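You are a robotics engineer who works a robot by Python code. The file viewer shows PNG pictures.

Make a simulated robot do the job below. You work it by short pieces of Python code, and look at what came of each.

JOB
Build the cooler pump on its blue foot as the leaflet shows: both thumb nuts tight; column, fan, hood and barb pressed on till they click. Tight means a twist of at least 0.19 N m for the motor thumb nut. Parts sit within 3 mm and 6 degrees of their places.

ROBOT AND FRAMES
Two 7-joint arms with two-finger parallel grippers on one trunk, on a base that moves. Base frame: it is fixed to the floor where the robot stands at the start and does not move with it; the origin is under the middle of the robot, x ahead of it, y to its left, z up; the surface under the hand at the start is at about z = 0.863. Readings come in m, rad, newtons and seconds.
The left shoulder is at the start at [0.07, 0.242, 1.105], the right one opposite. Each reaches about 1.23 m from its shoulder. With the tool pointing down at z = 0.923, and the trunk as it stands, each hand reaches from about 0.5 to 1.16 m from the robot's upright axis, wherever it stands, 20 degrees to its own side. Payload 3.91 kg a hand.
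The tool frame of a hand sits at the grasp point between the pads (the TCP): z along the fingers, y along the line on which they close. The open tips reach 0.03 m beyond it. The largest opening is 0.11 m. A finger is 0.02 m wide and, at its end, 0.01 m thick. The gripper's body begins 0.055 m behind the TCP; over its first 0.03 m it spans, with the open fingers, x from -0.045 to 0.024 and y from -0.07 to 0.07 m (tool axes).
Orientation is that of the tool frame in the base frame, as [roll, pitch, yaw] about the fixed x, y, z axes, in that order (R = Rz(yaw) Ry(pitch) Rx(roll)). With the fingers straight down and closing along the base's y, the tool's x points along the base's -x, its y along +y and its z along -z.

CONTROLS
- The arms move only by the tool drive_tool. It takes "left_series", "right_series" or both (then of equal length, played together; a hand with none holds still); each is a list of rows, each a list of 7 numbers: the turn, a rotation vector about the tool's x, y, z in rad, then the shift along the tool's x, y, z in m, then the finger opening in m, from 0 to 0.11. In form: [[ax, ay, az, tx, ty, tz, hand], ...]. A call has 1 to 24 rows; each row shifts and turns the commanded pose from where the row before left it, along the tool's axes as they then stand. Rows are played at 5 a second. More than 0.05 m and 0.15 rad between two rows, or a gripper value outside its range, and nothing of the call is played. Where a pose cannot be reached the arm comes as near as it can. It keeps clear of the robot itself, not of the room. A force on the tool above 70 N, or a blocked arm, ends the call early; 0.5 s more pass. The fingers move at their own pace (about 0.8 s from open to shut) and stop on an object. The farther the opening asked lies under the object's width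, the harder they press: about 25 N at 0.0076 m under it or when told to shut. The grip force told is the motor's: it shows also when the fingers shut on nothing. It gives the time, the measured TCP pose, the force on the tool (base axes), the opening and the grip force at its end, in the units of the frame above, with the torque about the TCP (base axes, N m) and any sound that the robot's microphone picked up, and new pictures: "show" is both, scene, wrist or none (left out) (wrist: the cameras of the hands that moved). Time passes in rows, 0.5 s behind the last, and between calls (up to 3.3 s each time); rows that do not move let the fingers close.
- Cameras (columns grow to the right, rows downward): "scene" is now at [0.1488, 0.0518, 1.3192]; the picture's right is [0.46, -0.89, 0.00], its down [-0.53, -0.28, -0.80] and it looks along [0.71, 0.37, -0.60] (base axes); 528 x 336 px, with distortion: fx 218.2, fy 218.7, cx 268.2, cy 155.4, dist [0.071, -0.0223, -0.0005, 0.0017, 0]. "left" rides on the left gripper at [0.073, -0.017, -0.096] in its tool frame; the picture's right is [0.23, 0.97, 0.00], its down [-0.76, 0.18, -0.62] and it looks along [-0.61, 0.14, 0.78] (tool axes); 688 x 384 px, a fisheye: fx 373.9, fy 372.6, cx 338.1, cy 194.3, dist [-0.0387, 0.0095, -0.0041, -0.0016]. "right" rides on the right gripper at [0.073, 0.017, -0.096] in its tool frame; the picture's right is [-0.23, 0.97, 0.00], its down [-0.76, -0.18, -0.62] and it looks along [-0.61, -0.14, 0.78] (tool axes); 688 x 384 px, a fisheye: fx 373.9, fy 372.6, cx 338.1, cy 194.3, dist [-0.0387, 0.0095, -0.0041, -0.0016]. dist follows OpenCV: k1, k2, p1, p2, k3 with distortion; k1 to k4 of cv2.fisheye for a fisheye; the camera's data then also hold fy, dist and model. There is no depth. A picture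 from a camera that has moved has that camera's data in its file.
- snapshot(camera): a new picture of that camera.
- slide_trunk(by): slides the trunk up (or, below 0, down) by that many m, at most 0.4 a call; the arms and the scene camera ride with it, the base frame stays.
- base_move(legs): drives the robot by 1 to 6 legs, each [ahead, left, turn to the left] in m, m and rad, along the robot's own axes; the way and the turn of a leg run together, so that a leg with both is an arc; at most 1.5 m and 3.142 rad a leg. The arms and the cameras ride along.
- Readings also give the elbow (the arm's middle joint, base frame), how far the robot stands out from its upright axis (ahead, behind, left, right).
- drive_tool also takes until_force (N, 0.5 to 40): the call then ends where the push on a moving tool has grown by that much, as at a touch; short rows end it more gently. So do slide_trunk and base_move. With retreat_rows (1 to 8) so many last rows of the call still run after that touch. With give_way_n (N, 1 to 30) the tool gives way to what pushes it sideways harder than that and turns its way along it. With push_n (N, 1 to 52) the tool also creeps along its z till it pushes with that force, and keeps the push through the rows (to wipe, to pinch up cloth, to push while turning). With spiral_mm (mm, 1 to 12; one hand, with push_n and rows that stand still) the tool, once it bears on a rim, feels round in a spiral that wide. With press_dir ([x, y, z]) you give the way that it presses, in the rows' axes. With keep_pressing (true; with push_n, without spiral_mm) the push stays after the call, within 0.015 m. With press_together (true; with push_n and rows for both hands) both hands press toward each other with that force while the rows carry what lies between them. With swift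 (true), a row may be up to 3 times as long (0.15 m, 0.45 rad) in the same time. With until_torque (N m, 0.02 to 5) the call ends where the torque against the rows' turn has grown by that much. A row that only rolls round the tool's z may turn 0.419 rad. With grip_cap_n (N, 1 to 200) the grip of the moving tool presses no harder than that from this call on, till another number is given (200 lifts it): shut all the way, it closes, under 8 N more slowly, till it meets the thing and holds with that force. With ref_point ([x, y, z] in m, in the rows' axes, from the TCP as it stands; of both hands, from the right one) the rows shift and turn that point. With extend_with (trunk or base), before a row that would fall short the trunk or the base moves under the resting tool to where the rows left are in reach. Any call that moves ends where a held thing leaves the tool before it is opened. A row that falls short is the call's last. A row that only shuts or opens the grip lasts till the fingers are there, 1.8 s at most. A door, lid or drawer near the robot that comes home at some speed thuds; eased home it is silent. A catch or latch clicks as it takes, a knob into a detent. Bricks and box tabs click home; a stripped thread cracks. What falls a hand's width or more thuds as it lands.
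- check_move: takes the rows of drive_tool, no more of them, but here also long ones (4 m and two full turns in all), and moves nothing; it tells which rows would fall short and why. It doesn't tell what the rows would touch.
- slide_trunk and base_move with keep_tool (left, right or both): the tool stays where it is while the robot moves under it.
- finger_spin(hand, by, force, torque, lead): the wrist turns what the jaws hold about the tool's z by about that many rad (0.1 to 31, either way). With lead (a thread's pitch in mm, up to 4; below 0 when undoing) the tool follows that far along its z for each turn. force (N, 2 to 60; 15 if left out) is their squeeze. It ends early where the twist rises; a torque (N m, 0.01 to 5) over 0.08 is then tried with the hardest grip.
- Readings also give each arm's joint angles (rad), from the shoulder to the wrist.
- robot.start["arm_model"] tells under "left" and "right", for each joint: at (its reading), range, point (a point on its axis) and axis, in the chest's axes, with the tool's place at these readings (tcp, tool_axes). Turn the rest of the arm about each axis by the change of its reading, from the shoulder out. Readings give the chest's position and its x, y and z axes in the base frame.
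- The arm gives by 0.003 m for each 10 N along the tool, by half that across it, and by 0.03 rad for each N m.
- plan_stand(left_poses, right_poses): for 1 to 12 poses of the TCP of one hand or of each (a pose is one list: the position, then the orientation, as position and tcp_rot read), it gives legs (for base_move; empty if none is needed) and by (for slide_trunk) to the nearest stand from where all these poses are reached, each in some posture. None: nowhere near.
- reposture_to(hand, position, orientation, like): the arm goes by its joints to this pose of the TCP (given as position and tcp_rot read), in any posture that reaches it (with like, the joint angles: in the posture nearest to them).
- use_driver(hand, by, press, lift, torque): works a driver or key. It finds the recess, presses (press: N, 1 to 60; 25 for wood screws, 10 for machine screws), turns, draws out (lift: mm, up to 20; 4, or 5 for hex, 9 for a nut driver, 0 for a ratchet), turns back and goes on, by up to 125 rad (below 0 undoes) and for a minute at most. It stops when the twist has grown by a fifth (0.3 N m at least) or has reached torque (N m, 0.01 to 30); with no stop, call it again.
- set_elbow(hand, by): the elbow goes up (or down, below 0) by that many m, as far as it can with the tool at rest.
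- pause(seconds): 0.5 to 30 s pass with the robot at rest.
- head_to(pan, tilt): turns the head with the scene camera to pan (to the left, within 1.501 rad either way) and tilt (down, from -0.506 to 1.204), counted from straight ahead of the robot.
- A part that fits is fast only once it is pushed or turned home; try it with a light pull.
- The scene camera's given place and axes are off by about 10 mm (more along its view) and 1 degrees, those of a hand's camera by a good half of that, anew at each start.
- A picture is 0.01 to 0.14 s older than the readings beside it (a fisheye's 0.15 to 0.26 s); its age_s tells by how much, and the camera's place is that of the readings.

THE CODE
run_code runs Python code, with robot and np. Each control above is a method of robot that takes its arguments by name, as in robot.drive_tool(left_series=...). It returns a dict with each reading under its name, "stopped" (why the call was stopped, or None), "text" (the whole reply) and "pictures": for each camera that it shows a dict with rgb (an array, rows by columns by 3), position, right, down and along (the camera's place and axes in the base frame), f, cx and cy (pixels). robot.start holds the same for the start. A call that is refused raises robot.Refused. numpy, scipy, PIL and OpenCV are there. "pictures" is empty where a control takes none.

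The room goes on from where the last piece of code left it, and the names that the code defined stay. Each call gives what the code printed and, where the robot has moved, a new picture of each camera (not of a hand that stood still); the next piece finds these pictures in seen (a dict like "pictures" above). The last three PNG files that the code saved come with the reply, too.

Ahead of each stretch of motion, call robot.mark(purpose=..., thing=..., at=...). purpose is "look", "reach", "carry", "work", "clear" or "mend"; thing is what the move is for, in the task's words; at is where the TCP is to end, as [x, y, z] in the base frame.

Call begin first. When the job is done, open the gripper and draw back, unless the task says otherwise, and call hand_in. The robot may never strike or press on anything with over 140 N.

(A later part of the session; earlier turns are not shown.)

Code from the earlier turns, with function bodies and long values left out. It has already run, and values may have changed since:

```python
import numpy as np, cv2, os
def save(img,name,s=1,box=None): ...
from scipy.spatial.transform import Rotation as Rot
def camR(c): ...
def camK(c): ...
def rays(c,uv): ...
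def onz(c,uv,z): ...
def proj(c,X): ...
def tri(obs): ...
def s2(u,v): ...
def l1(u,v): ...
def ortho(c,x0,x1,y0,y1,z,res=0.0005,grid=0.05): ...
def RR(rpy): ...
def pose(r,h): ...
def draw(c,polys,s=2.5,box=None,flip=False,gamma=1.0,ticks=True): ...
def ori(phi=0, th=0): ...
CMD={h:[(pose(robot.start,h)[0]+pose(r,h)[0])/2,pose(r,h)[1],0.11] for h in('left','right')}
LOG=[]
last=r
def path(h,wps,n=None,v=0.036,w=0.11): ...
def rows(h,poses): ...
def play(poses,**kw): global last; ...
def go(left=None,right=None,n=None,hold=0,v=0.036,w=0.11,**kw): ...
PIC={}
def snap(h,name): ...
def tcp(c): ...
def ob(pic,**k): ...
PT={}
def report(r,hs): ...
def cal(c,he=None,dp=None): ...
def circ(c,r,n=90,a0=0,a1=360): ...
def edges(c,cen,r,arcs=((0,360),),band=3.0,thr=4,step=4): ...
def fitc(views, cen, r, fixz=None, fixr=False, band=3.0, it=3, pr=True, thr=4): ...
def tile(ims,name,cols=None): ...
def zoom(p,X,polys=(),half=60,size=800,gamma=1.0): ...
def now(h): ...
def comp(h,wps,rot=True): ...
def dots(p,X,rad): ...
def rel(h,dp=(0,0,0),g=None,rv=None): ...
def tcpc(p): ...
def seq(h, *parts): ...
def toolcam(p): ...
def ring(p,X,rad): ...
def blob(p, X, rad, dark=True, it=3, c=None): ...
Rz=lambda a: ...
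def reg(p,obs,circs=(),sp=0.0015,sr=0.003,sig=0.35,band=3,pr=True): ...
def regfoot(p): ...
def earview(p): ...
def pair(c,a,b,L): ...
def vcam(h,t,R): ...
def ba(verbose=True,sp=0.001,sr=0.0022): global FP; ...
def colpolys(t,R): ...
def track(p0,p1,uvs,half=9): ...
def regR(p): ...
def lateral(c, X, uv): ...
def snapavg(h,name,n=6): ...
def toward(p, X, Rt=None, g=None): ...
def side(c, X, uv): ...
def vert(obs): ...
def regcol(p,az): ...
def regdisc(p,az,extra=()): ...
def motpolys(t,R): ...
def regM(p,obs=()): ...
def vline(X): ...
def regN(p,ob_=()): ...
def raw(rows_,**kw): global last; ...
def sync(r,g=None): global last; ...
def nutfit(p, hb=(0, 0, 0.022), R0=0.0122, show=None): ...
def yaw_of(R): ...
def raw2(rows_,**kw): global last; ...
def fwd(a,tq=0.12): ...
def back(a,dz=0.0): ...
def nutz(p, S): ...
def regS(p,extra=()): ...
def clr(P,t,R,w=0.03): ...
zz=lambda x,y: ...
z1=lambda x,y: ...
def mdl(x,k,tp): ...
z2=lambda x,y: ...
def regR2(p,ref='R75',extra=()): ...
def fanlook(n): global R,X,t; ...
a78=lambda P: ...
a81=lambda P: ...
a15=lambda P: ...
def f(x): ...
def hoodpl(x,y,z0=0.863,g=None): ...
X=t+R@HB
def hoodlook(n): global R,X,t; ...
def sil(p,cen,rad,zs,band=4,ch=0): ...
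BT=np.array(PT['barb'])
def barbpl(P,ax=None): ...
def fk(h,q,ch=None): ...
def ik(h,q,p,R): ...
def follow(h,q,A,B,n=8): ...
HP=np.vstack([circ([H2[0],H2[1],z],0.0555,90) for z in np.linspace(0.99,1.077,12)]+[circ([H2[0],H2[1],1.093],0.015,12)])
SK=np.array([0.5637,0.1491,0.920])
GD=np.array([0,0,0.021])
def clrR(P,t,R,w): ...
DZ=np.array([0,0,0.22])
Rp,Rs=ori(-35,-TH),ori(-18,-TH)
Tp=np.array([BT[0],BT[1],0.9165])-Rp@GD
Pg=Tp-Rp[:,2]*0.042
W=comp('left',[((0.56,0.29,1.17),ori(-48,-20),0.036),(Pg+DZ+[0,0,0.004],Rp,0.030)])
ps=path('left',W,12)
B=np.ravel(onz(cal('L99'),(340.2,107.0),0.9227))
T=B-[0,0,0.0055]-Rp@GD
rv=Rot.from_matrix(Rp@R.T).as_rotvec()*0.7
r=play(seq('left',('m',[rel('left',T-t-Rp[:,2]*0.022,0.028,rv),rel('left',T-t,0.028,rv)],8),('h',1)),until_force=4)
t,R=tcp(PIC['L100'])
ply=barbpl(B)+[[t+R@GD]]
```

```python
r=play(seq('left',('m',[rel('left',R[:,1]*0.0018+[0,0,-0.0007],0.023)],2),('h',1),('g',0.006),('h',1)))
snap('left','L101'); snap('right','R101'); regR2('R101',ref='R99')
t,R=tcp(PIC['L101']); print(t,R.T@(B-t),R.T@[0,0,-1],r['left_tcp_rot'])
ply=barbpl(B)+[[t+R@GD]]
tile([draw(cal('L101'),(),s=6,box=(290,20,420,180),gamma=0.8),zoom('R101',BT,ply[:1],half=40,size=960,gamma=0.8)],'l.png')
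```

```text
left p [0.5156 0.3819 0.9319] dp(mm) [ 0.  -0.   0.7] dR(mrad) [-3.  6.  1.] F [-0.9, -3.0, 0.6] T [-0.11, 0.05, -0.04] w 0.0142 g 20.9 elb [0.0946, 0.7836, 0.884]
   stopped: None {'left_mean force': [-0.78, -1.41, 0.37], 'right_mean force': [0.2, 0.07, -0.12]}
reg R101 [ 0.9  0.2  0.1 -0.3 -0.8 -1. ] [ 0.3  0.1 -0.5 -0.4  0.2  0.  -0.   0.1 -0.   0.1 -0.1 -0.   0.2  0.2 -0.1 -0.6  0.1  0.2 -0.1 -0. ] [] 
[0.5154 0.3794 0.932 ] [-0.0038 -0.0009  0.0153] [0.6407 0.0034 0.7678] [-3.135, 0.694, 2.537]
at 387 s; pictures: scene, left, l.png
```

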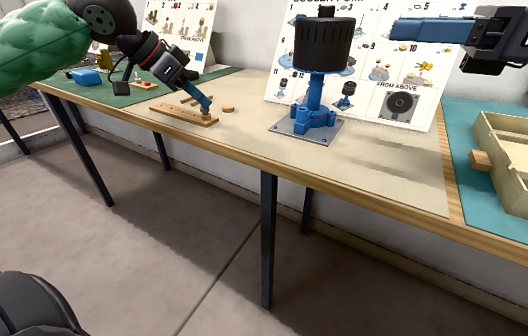

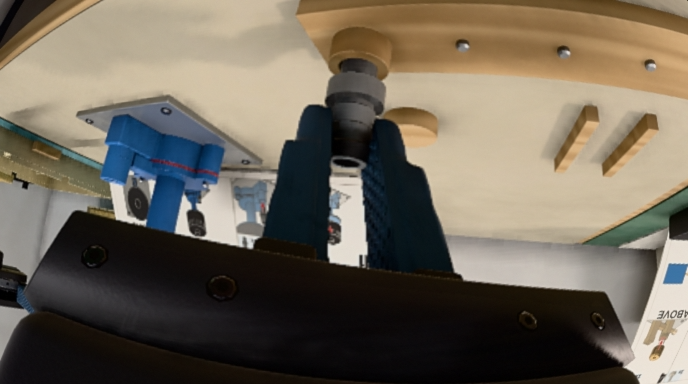

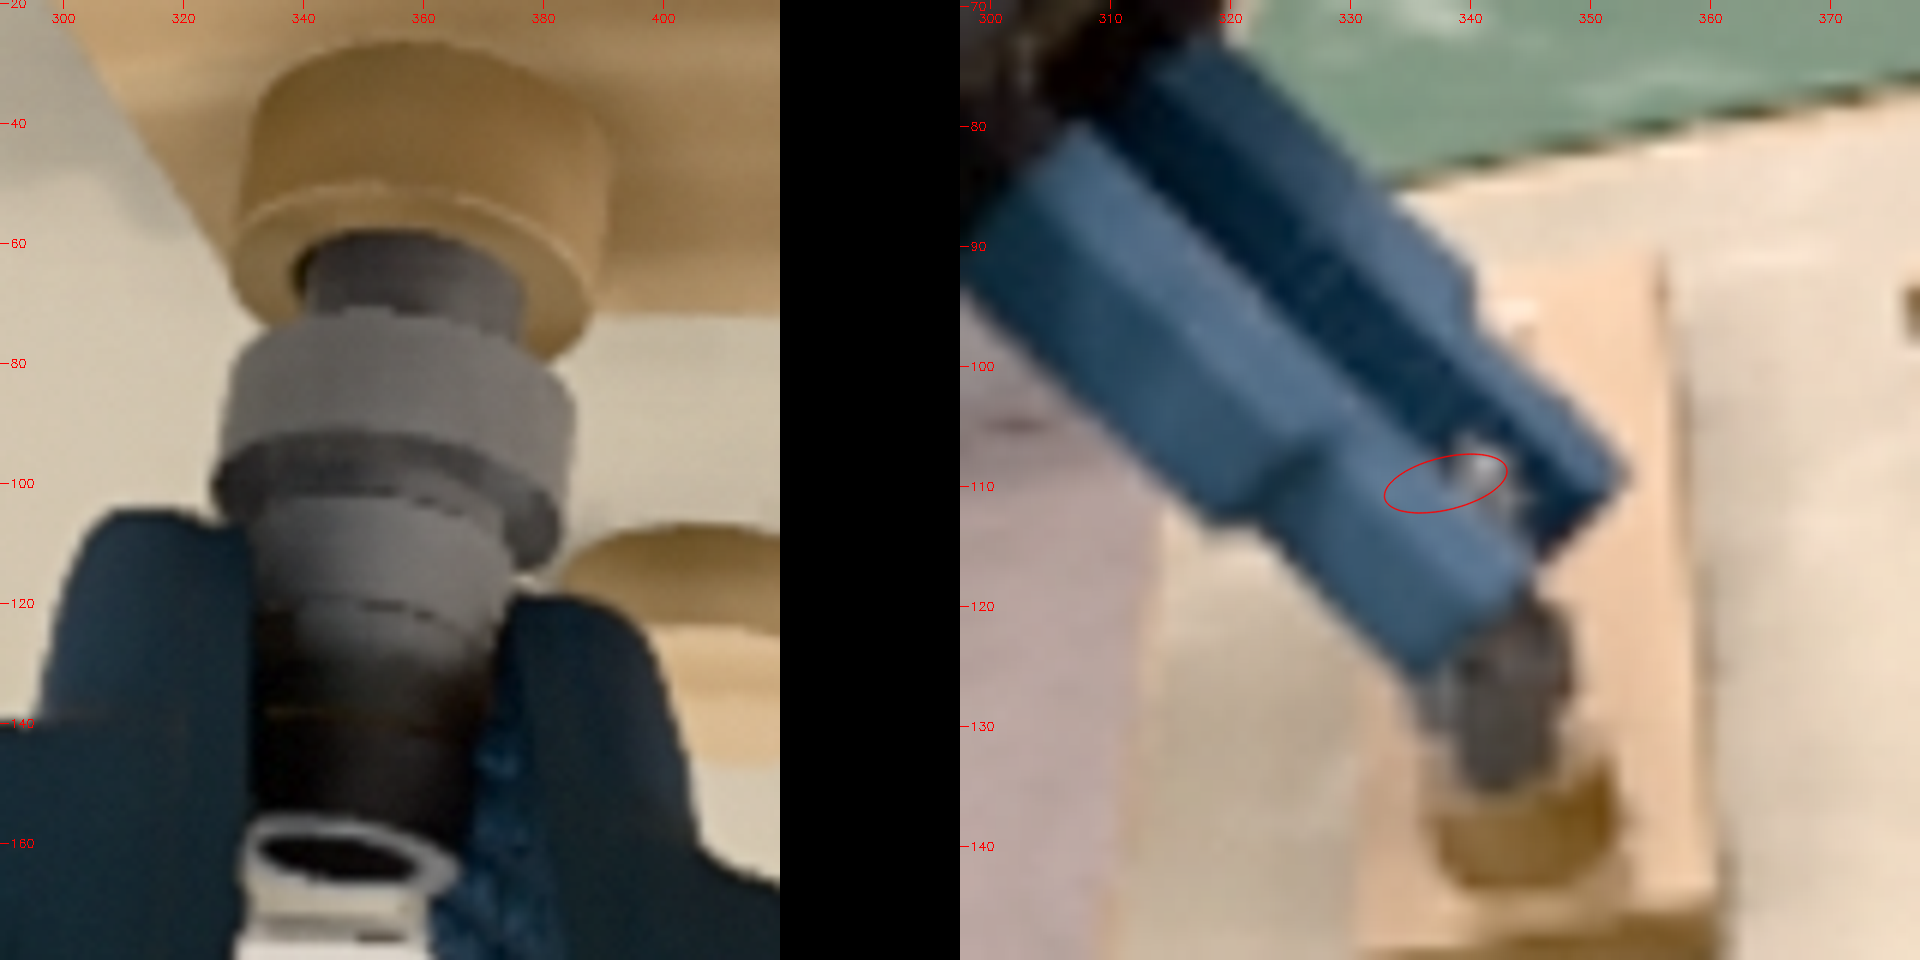

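```python
AX=np.array([0.641,0.0,0.7675]); HB=np.array([-0.0032,0,0.016])
Rt=Rz(17)@Rp; T=SK+[0,0,0.056]-Rt@HB; print(T)
robot.mark(purpose='carry',thing='barb',at=[float(T[0]),float(T[1]),float(T[2]-0.024)])
print(clr(HP,T+[0,0,0.005],Rt,0.0142))
W=comp('left',[(t-R[:,1]*0.0004+[0,0,0.022],Rp,0.004),(t+[0,-0.04,0.052],Rz(3)@Rp,None),(T+[-0.03,0.06,0.008],Rz(14)@Rp,None),(T+[-0.014,0.004,0.006],Rt,None),(T+[-0.002,0,0.004],Rt,None),(T,Rt,None)])
sq=seq('left',('m',W[:1],4),('m',W[1:4],11),('m',W[4:],4),('h',1))
print(robot.check_move(left_series=rows('left',sq['left']))['text'])
r=play(sq)
def barblook(n):
    global t,R,X
    L,R_='L%s'%n,'R%s'%n
    snap('left',L); snap('right',R_); regR2(R_,ref='R99',extra=[np.array([0.548,0.15,0.875]),PT['pl_NL']])
    t,R=tcp(PIC[L]); X=t+R@HB; print(t,X-SK,R@AX)
    ply=[circ(SK,0.0085),circ(SK,0.012)]
    tile([draw(cal(L),ply,s=6,box=(290,0,430,170),gamma=0.7),zoom(R_,SK+[0,0,0.02],ply,half=42.5,size=1020,gamma=0.7)],'l.png')
barblook(102)
```

```text
[0.5516 0.153  0.9862]
{'f': np.float64(0.005601121731545422), 'b': np.float64(0.02358384020272946), 'w': np.float64(0.05566248638946246), 'c': np.float64(0.12501547985696126)}
every row is in reach
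left p [0.5516 0.1534 0.9855] dp(mm) [-0.2 -2.2  0.1] dR(mrad) [-2.  4. -0.] F [0.4, 0.9, 0.3] T [-0.02, -0.02, 0.0] w 0.0141 g 20.3 elb [0.2498, 0.6558, 1.1771]
reg R102 [ 0.3  0.5 -1.1 -1.1  1.2 -1.2] [ 0.4  0.1  0.1 -0.1 -0.1  0.2 -0.  -0.1  0.2  0.6 -0.3 -0.7 -0.1  0.1  0.   0.2 -0.1 -0.5] [] 
[0.5507 0.1542 0.9876] [-0.0009  0.0011  0.0574] [ 0.0038 -0.0018 -1.    ]
at 392 s; pictures: scene, right, left
```

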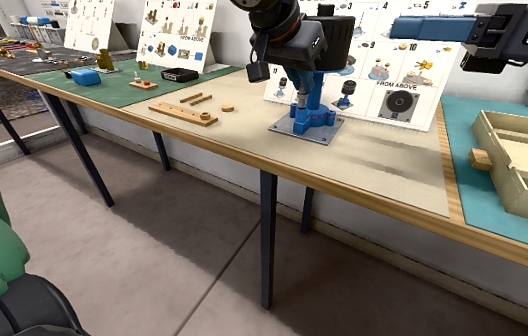

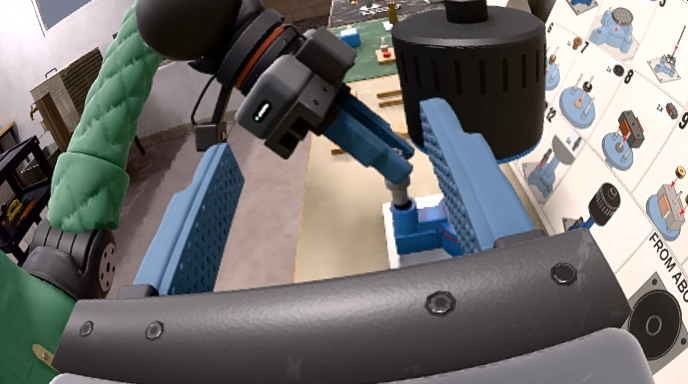

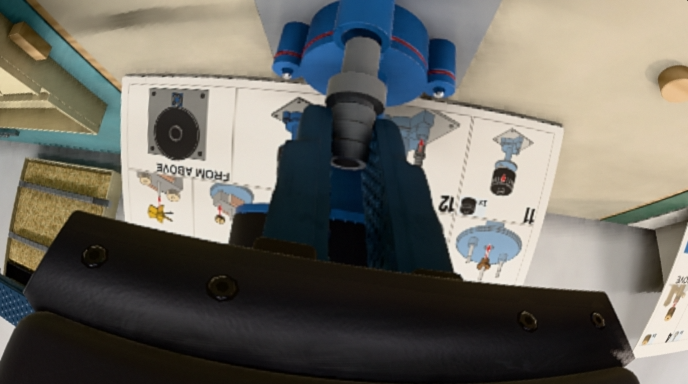

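View /workdir/runs/start0/l.png

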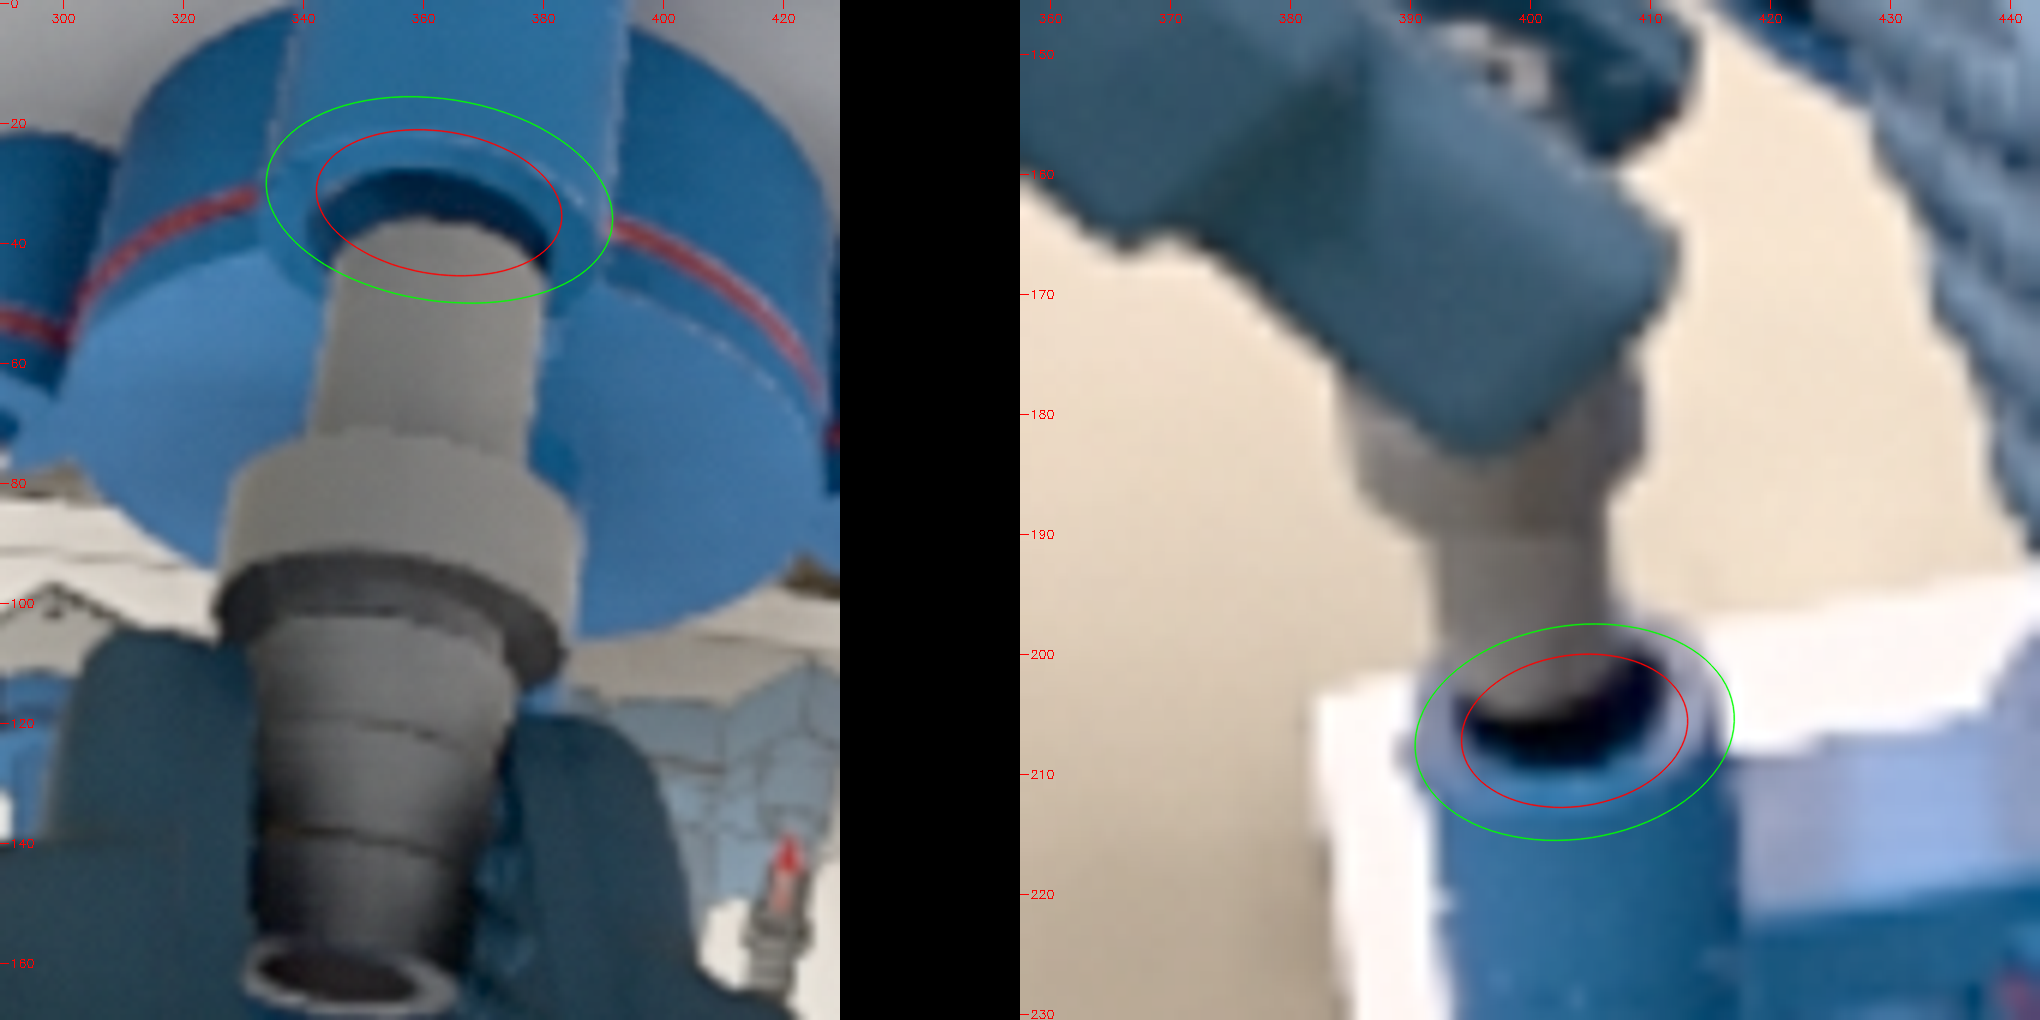

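```python
def bear(p,P): 
    r_=rays(cal(p),np.array(P)); return np.arctan2(r_[:,1],r_[:,0])
uR,vR=[int(a-42.5) for a in np.round(proj(cal('R102'),SK+[0,0,0.02]))]
aL=lambda P:[(290+(x+.5)/6-.5,(y+.5)/6-.5) for x,y in P]; aR=lambda P:[(uR+(x-1020+.5)/12-.5,vR+(y+.5)/12-.5) for x,y in P]
A=[];b=[]
for p,f_,st,so,co in(('L102',aL,[(333,265),(551,280),(305,437),(527,460)],[(265,170),(615,200),(285,20),(630,20)],[(218,560),(582,560)]),('R102',aR,[(1440,660),(1613,620),(1425,540),(1607,505)],[(1405,730),(1722,700),(1447,1000),(1745,900)],[(1345,440),(1645,420)])):
    L=np.linalg.norm((SK-cal(p)['position'])[:2]); s1,s2,s3=bear(p,f_(st)),bear(p,f_(so)),bear(p,f_(co)); m=s2.mean()
    print(p,np.degrees(m),np.round((s1-m)*L*1e3,2),np.round((s2-m)*L*1e3,2),np.round((s3-m)*L*1e3,2))
    A.append([-np.sin(m),np.cos(m)]); b.append((s1[:2].mean()-m)*L)
off=np.linalg.solve(A,b); print(off)
```

```text
L102 -10.17542469702387 [-6.03  8.65 -5.81  8.56] [-11.83  12.39 -12.7   12.14] [-9.8  12.82]
R102 82.42767231568033 [ 8.31 -4.67  7.91 -5.38] [ 11.75 -11.93  12.16 -11.98] [12.25 -8.89]
[-0.0016  0.0016]
at 392 s; pictures: none, as the robot has not moved
```

```python
r=play(seq('left',('m',[rel('left',(0.0016,-0.0016,-0.0003))],3),('h',1),('m',[rel('left',(0.0016,-0.0016,-0.028))],13)),until_force=6)
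print(r.get('heard'),r['left_joint angles']); barblook(103)
```

```text
left p [0.5528 0.1532 0.961 ] dp(mm) [-0.6 -0.8  3.6] dR(mrad) [-2.  4. -0.] F [0.4, -2.8, -0.7] T [-0.04, 0.02, -0.01] w 0.0141 g 20.7 elb [0.2577, 0.6566, 1.1706]
   stopped: stopped in row 16 (left hand): the force on the tool changed by as much as was asked; the commanded pose now lies on the row's line, as far along as the tool got {'heard': 'snap', 'stopped in row 16 (left hand)': "the force on the tool changed by as much as was asked; the commanded pose now lies on the row's line, as far along as the tool got"}
snap [-0.52, 2.208, 1.044, 2.435, 1.573, -1.061, 1.194]
reg R103 [ 0.1  0.4 -1.5 -0.9  0.8 -2. ] [ 0.3  0.   0.2  0.3 -0.2  0.1  0.1 -0.1  0.1  0.5 -0.6 -0.9  0.  -0.   0.   0.2 -0.1 -0.8] [] 
[0.5525 0.1508 0.9637] [ 0.001  -0.0022  0.0335] [ 0.0061 -0.0013 -0.9999]
at 396 s; pictures: scene, left
```

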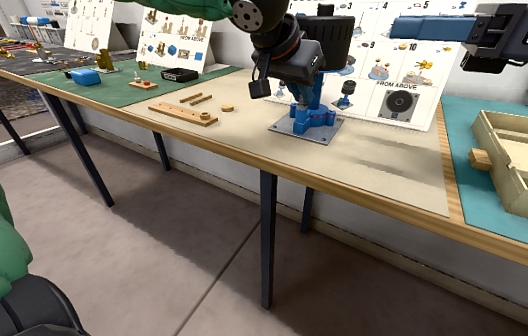

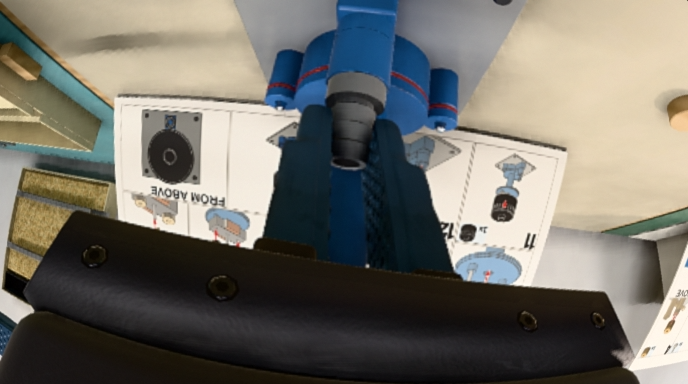

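View /workdir/runs/start0/l.png

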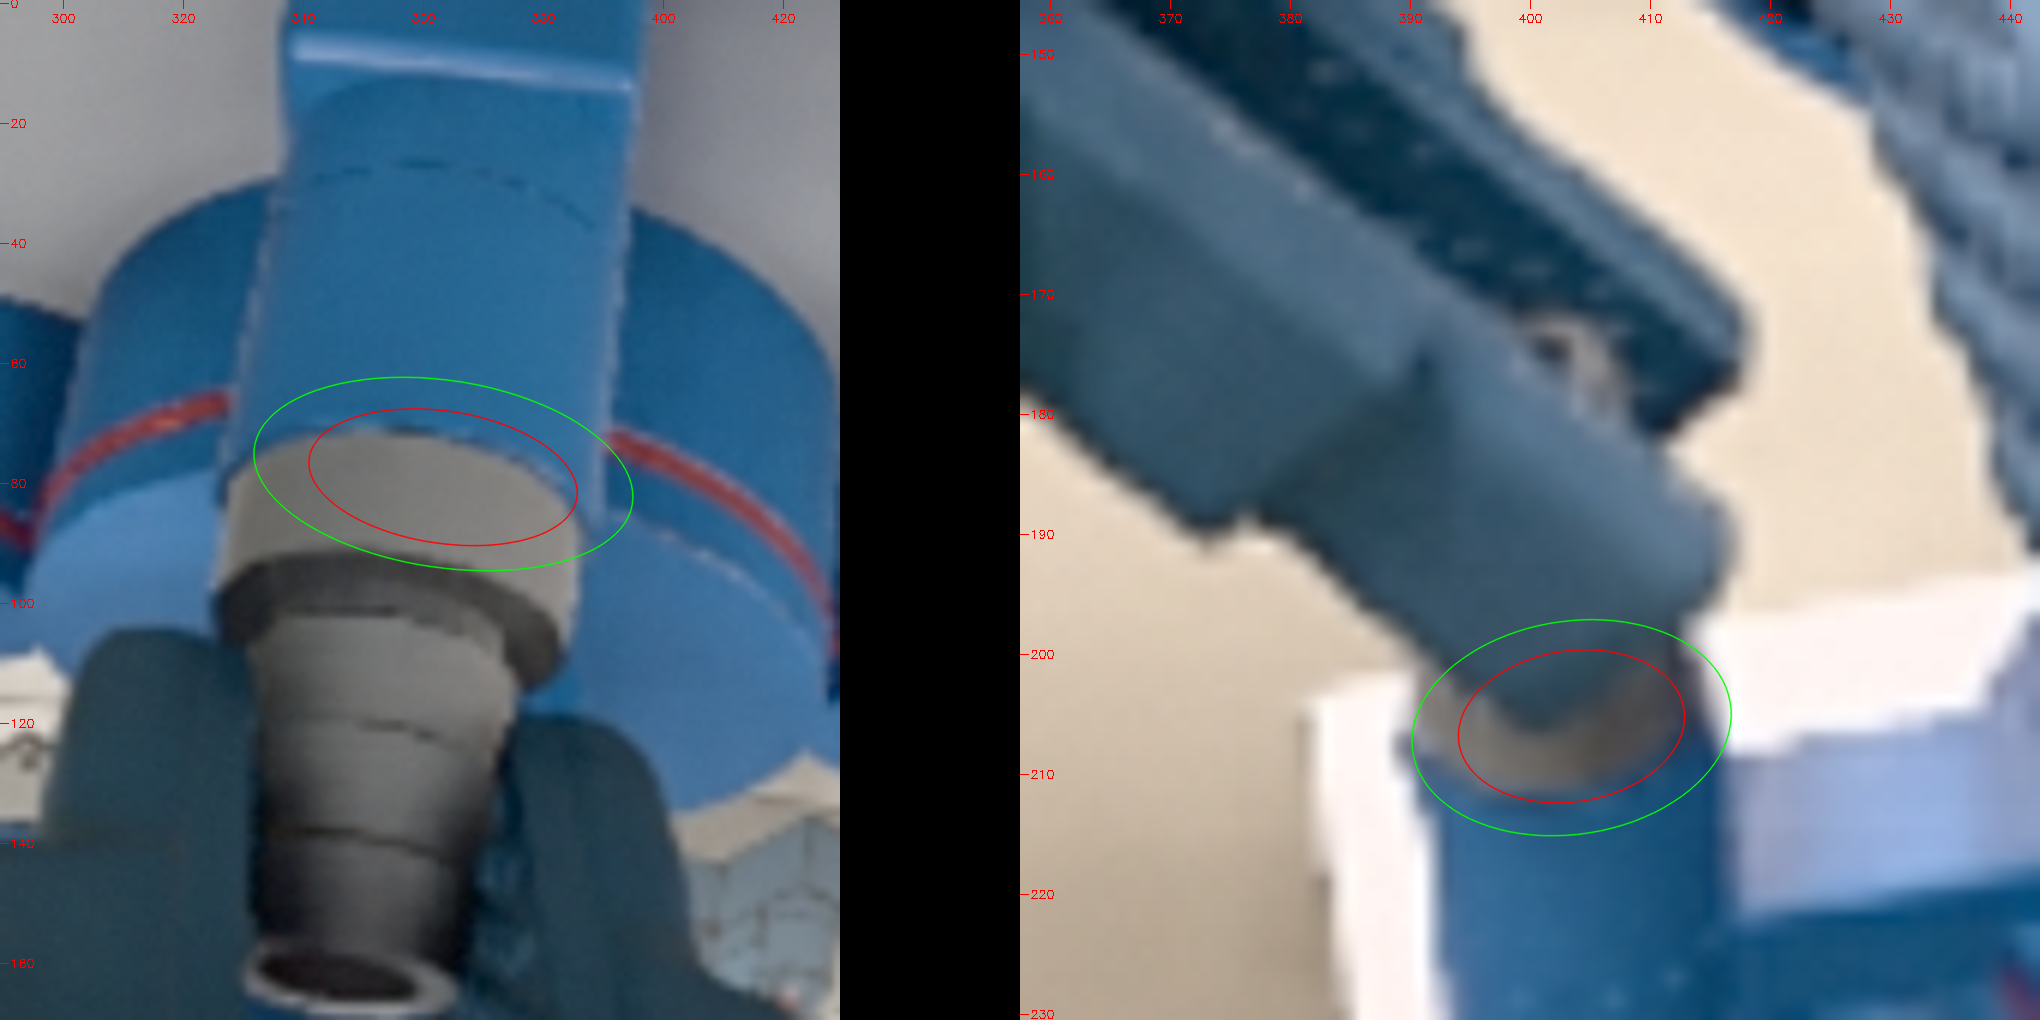

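```python
robot.mark(purpose='work',thing='barb',at=[0.5528,0.153,0.9616])
r=play(seq('left',('m',[rel('left',(0,-0.0003,0.0006))],2),('h',3)))
print(r.get('heard'),r.get('left_mean force')); barblook(104)
tile([draw(cal(p),(),s=8,box=(300,50,410,130),gamma=0.7) for p in('L103','L104')],'l.png')
```

```text
left p [0.553  0.1532 0.9611] dp(mm) [ 0.2  0.3 -0.5] dR(mrad) [-2.  1. -2.] F [-1.4, -3.8, -2.0] T [-0.09, 0.05, -0.02] w 0.0141 g 20.3 elb [0.2577, 0.6566, 1.1706]
   stopped: None {'left_mean force': [-1.95, -3.36, -1.73], 'right_mean force': [0.11, 0.31, 0.01]}
None [-1.95, -3.36, -1.73]
reg R104 [ 0.   0.5 -1.  -1.4  0.7 -1.8] [ 0.3  0.1  0.   0.  -0.1  0.1  0.  -0.   0.1  0.4 -0.5 -0.7 -0.   0.   0.1  0.2 -0.1 -0.5] [] 
[0.5525 0.1508 0.9636] [ 0.0009 -0.0022  0.0334] [ 0.0007 -0.0009 -1.    ]
at 397 s; pictures: scene, l.png
```

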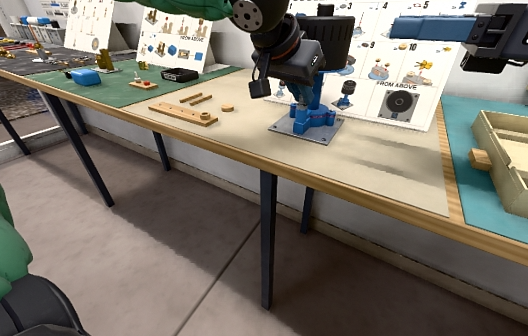

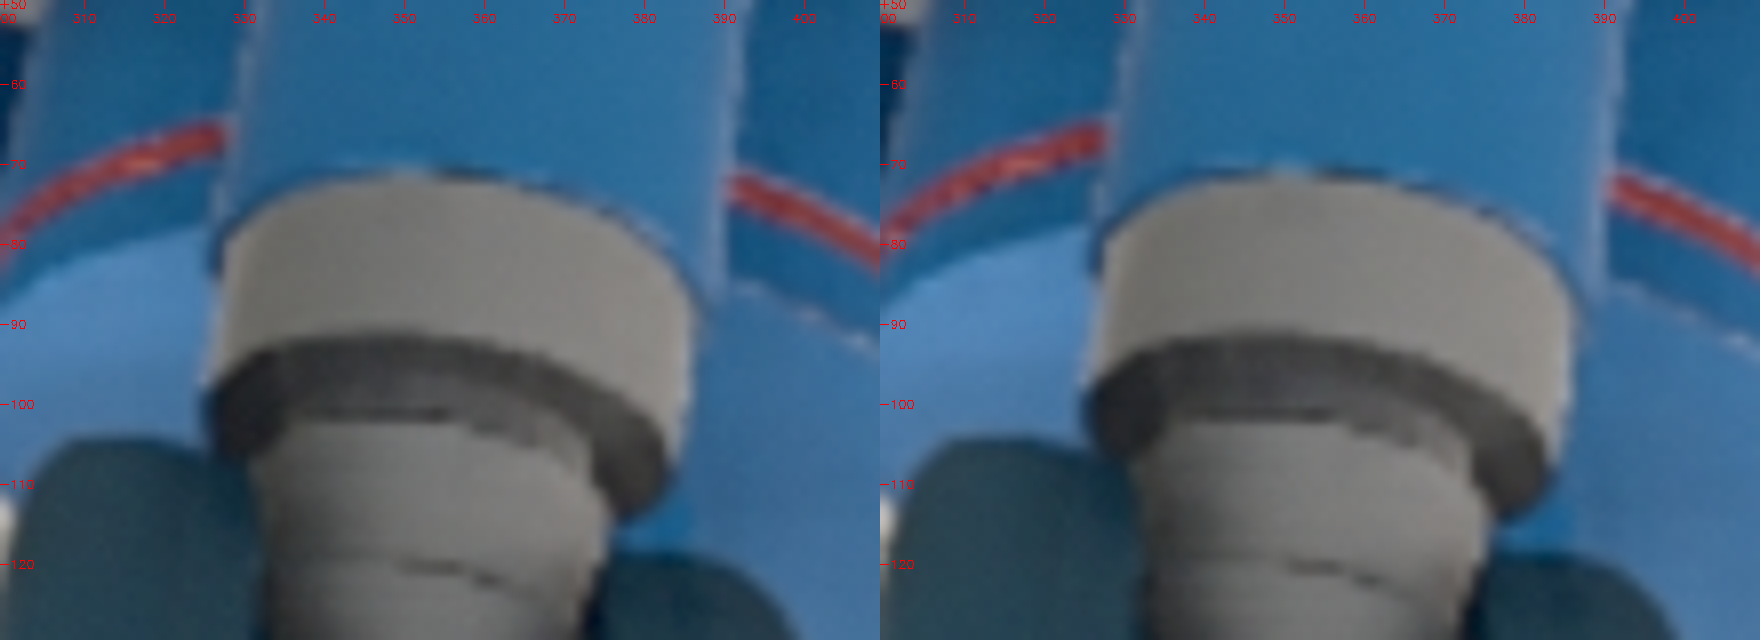

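View /workdir/runs/start0/l.png

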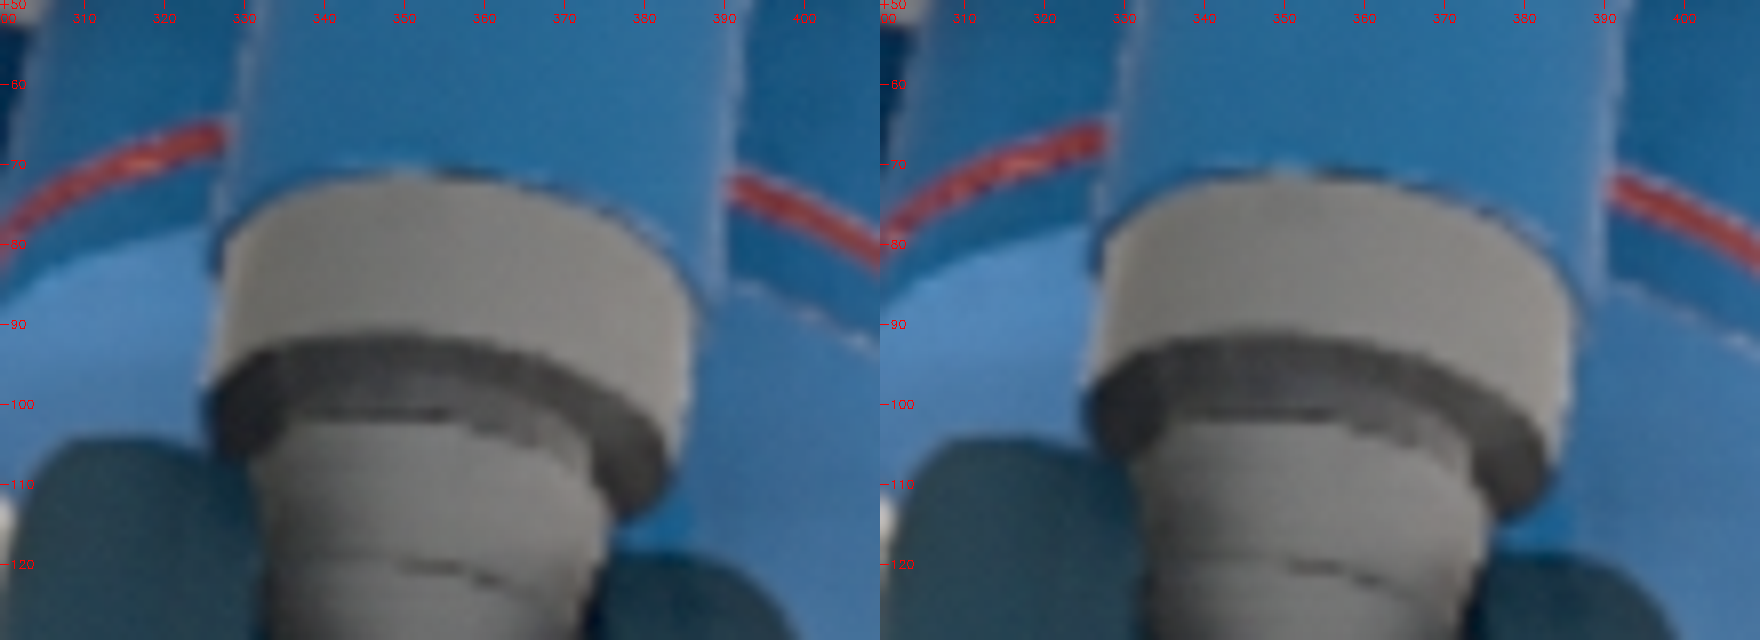

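```python
p0=CMD['left'][0].copy(); Rl=CMD['left'][1]
end=np.array([0.50,0.27,1.07])
robot.mark(purpose='clear',thing='barb',at=[float(v) for v in end])
sq=seq('left',('g',0.030),('m',[(p0-Rl[:,2]*0.045,None,0.032),(end,None,0.07)],9))
sq['right']=path('right',[(CMD['right'][0]+[0,-0.07,0.02],None,0.075)],len(sq['left']))
txt=robot.check_move(left_series=rows('left',sq['left']),right_series=rows('right',sq['right']))['text']; print(txt,min(min(clr(HP,p,R_,g).values()) for p,R_,g in sq['left']))
assert 'every row' in txt
r=play(sq); print(r.get('heard'))
snap('left','L105'); snap('right','R105'); snap('scene','S105')
M=np.array([0.61,0.145,0.97])
tile([zoom('S105',M,half=75,size=800,gamma=0.8),zoom('L105',M,half=140,size=800,gamma=0.7),zoom('R105',M,half=130,size=800,gamma=0.7)],'l.png')
```

```text
every row is in reach 0.022570569870340756
left p [0.4996 0.2694 1.0702] dp(mm) [-0.4 -0.6  0.2] dR(mrad) [ 2. -3.  4.] F [0.6, -0.5, -0.5] T [-0.04, 0.03, 0.03] w 0.069 g 0.1 elb [0.1581, 0.7362, 1.0888]
right p [ 0.5176 -0.0743  1.0897] dp(mm) [-1.  -2.2 -1.8] dR(mrad) [ 2. -1.  0.] F [0.9, -0.7, 0.1] T [0.01, 0.03, 0.01] w 0.0739 g 0.0 elb [0.2552, -0.7044, 1.0976]
None
at 400 s; pictures: scene, right, left
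```

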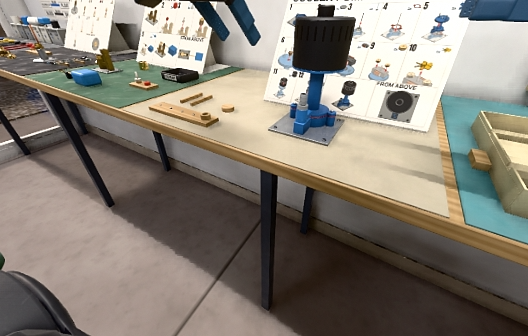

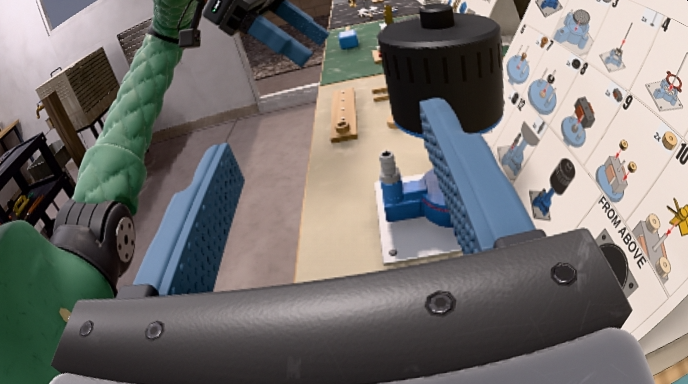

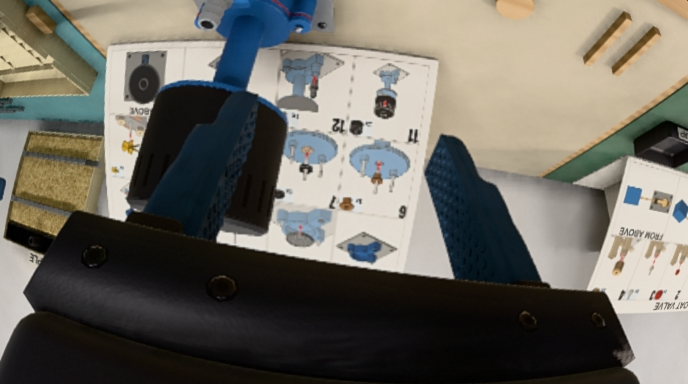

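View /workdir/runs/start0/l.png

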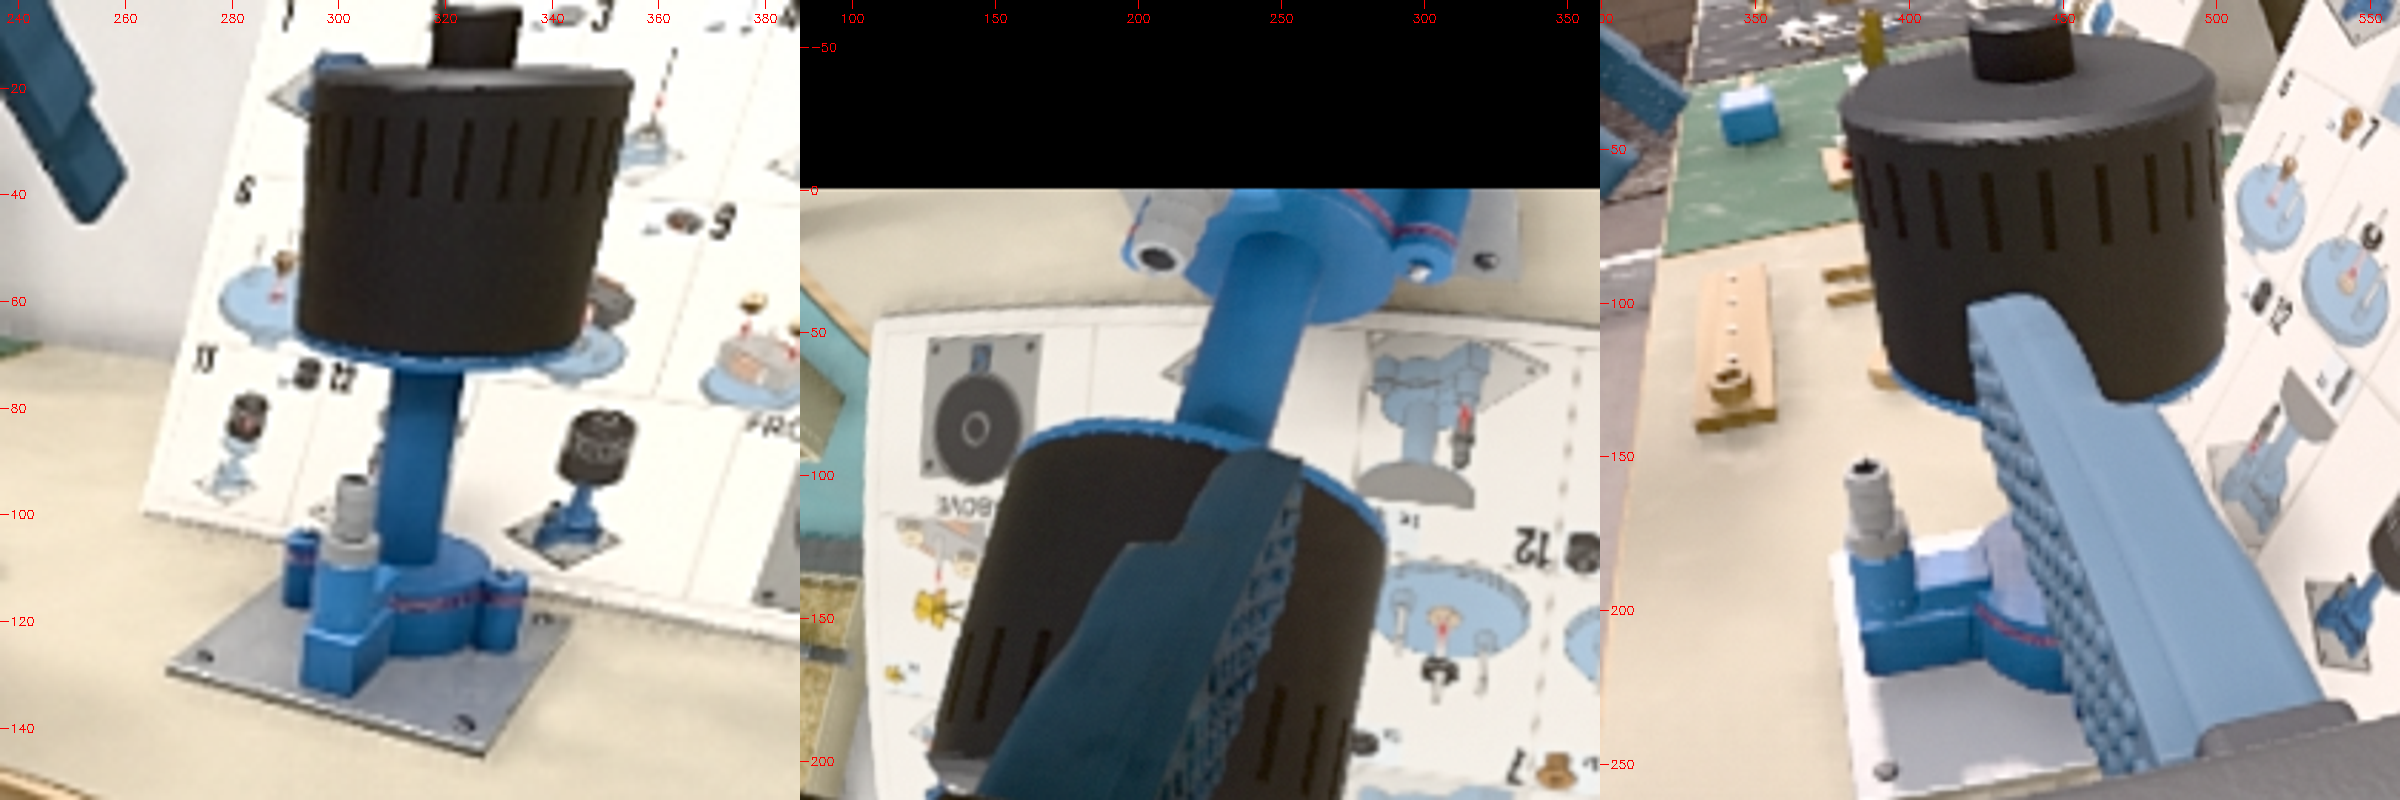

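```python
print([(l[1]['time_s'],l[1]['heard']) for l in LOG if l[1].get('heard')])
print(max(np.linalg.norm(l[1][h+'_ft_force']) for l in LOG for h in('left','right')))
print(min(clr(HP,*pose(last,'left'),0.07).values()),min(clrR(HP,*pose(last,'right'),0.075).values()))
```

```text
[(84.5, 'snap'), (341.2, 'snap'), (345.7, 'pop'), (350.1, 'snap'), (372.6, 'snap'), (396.0, 'snap')]
12.144957801491119
0.08169047626803204 0.1416920382141515
at 400 s; pictures: none, as the robot has not moved
```

Request:
hand_in()

```text
Handed in.
```

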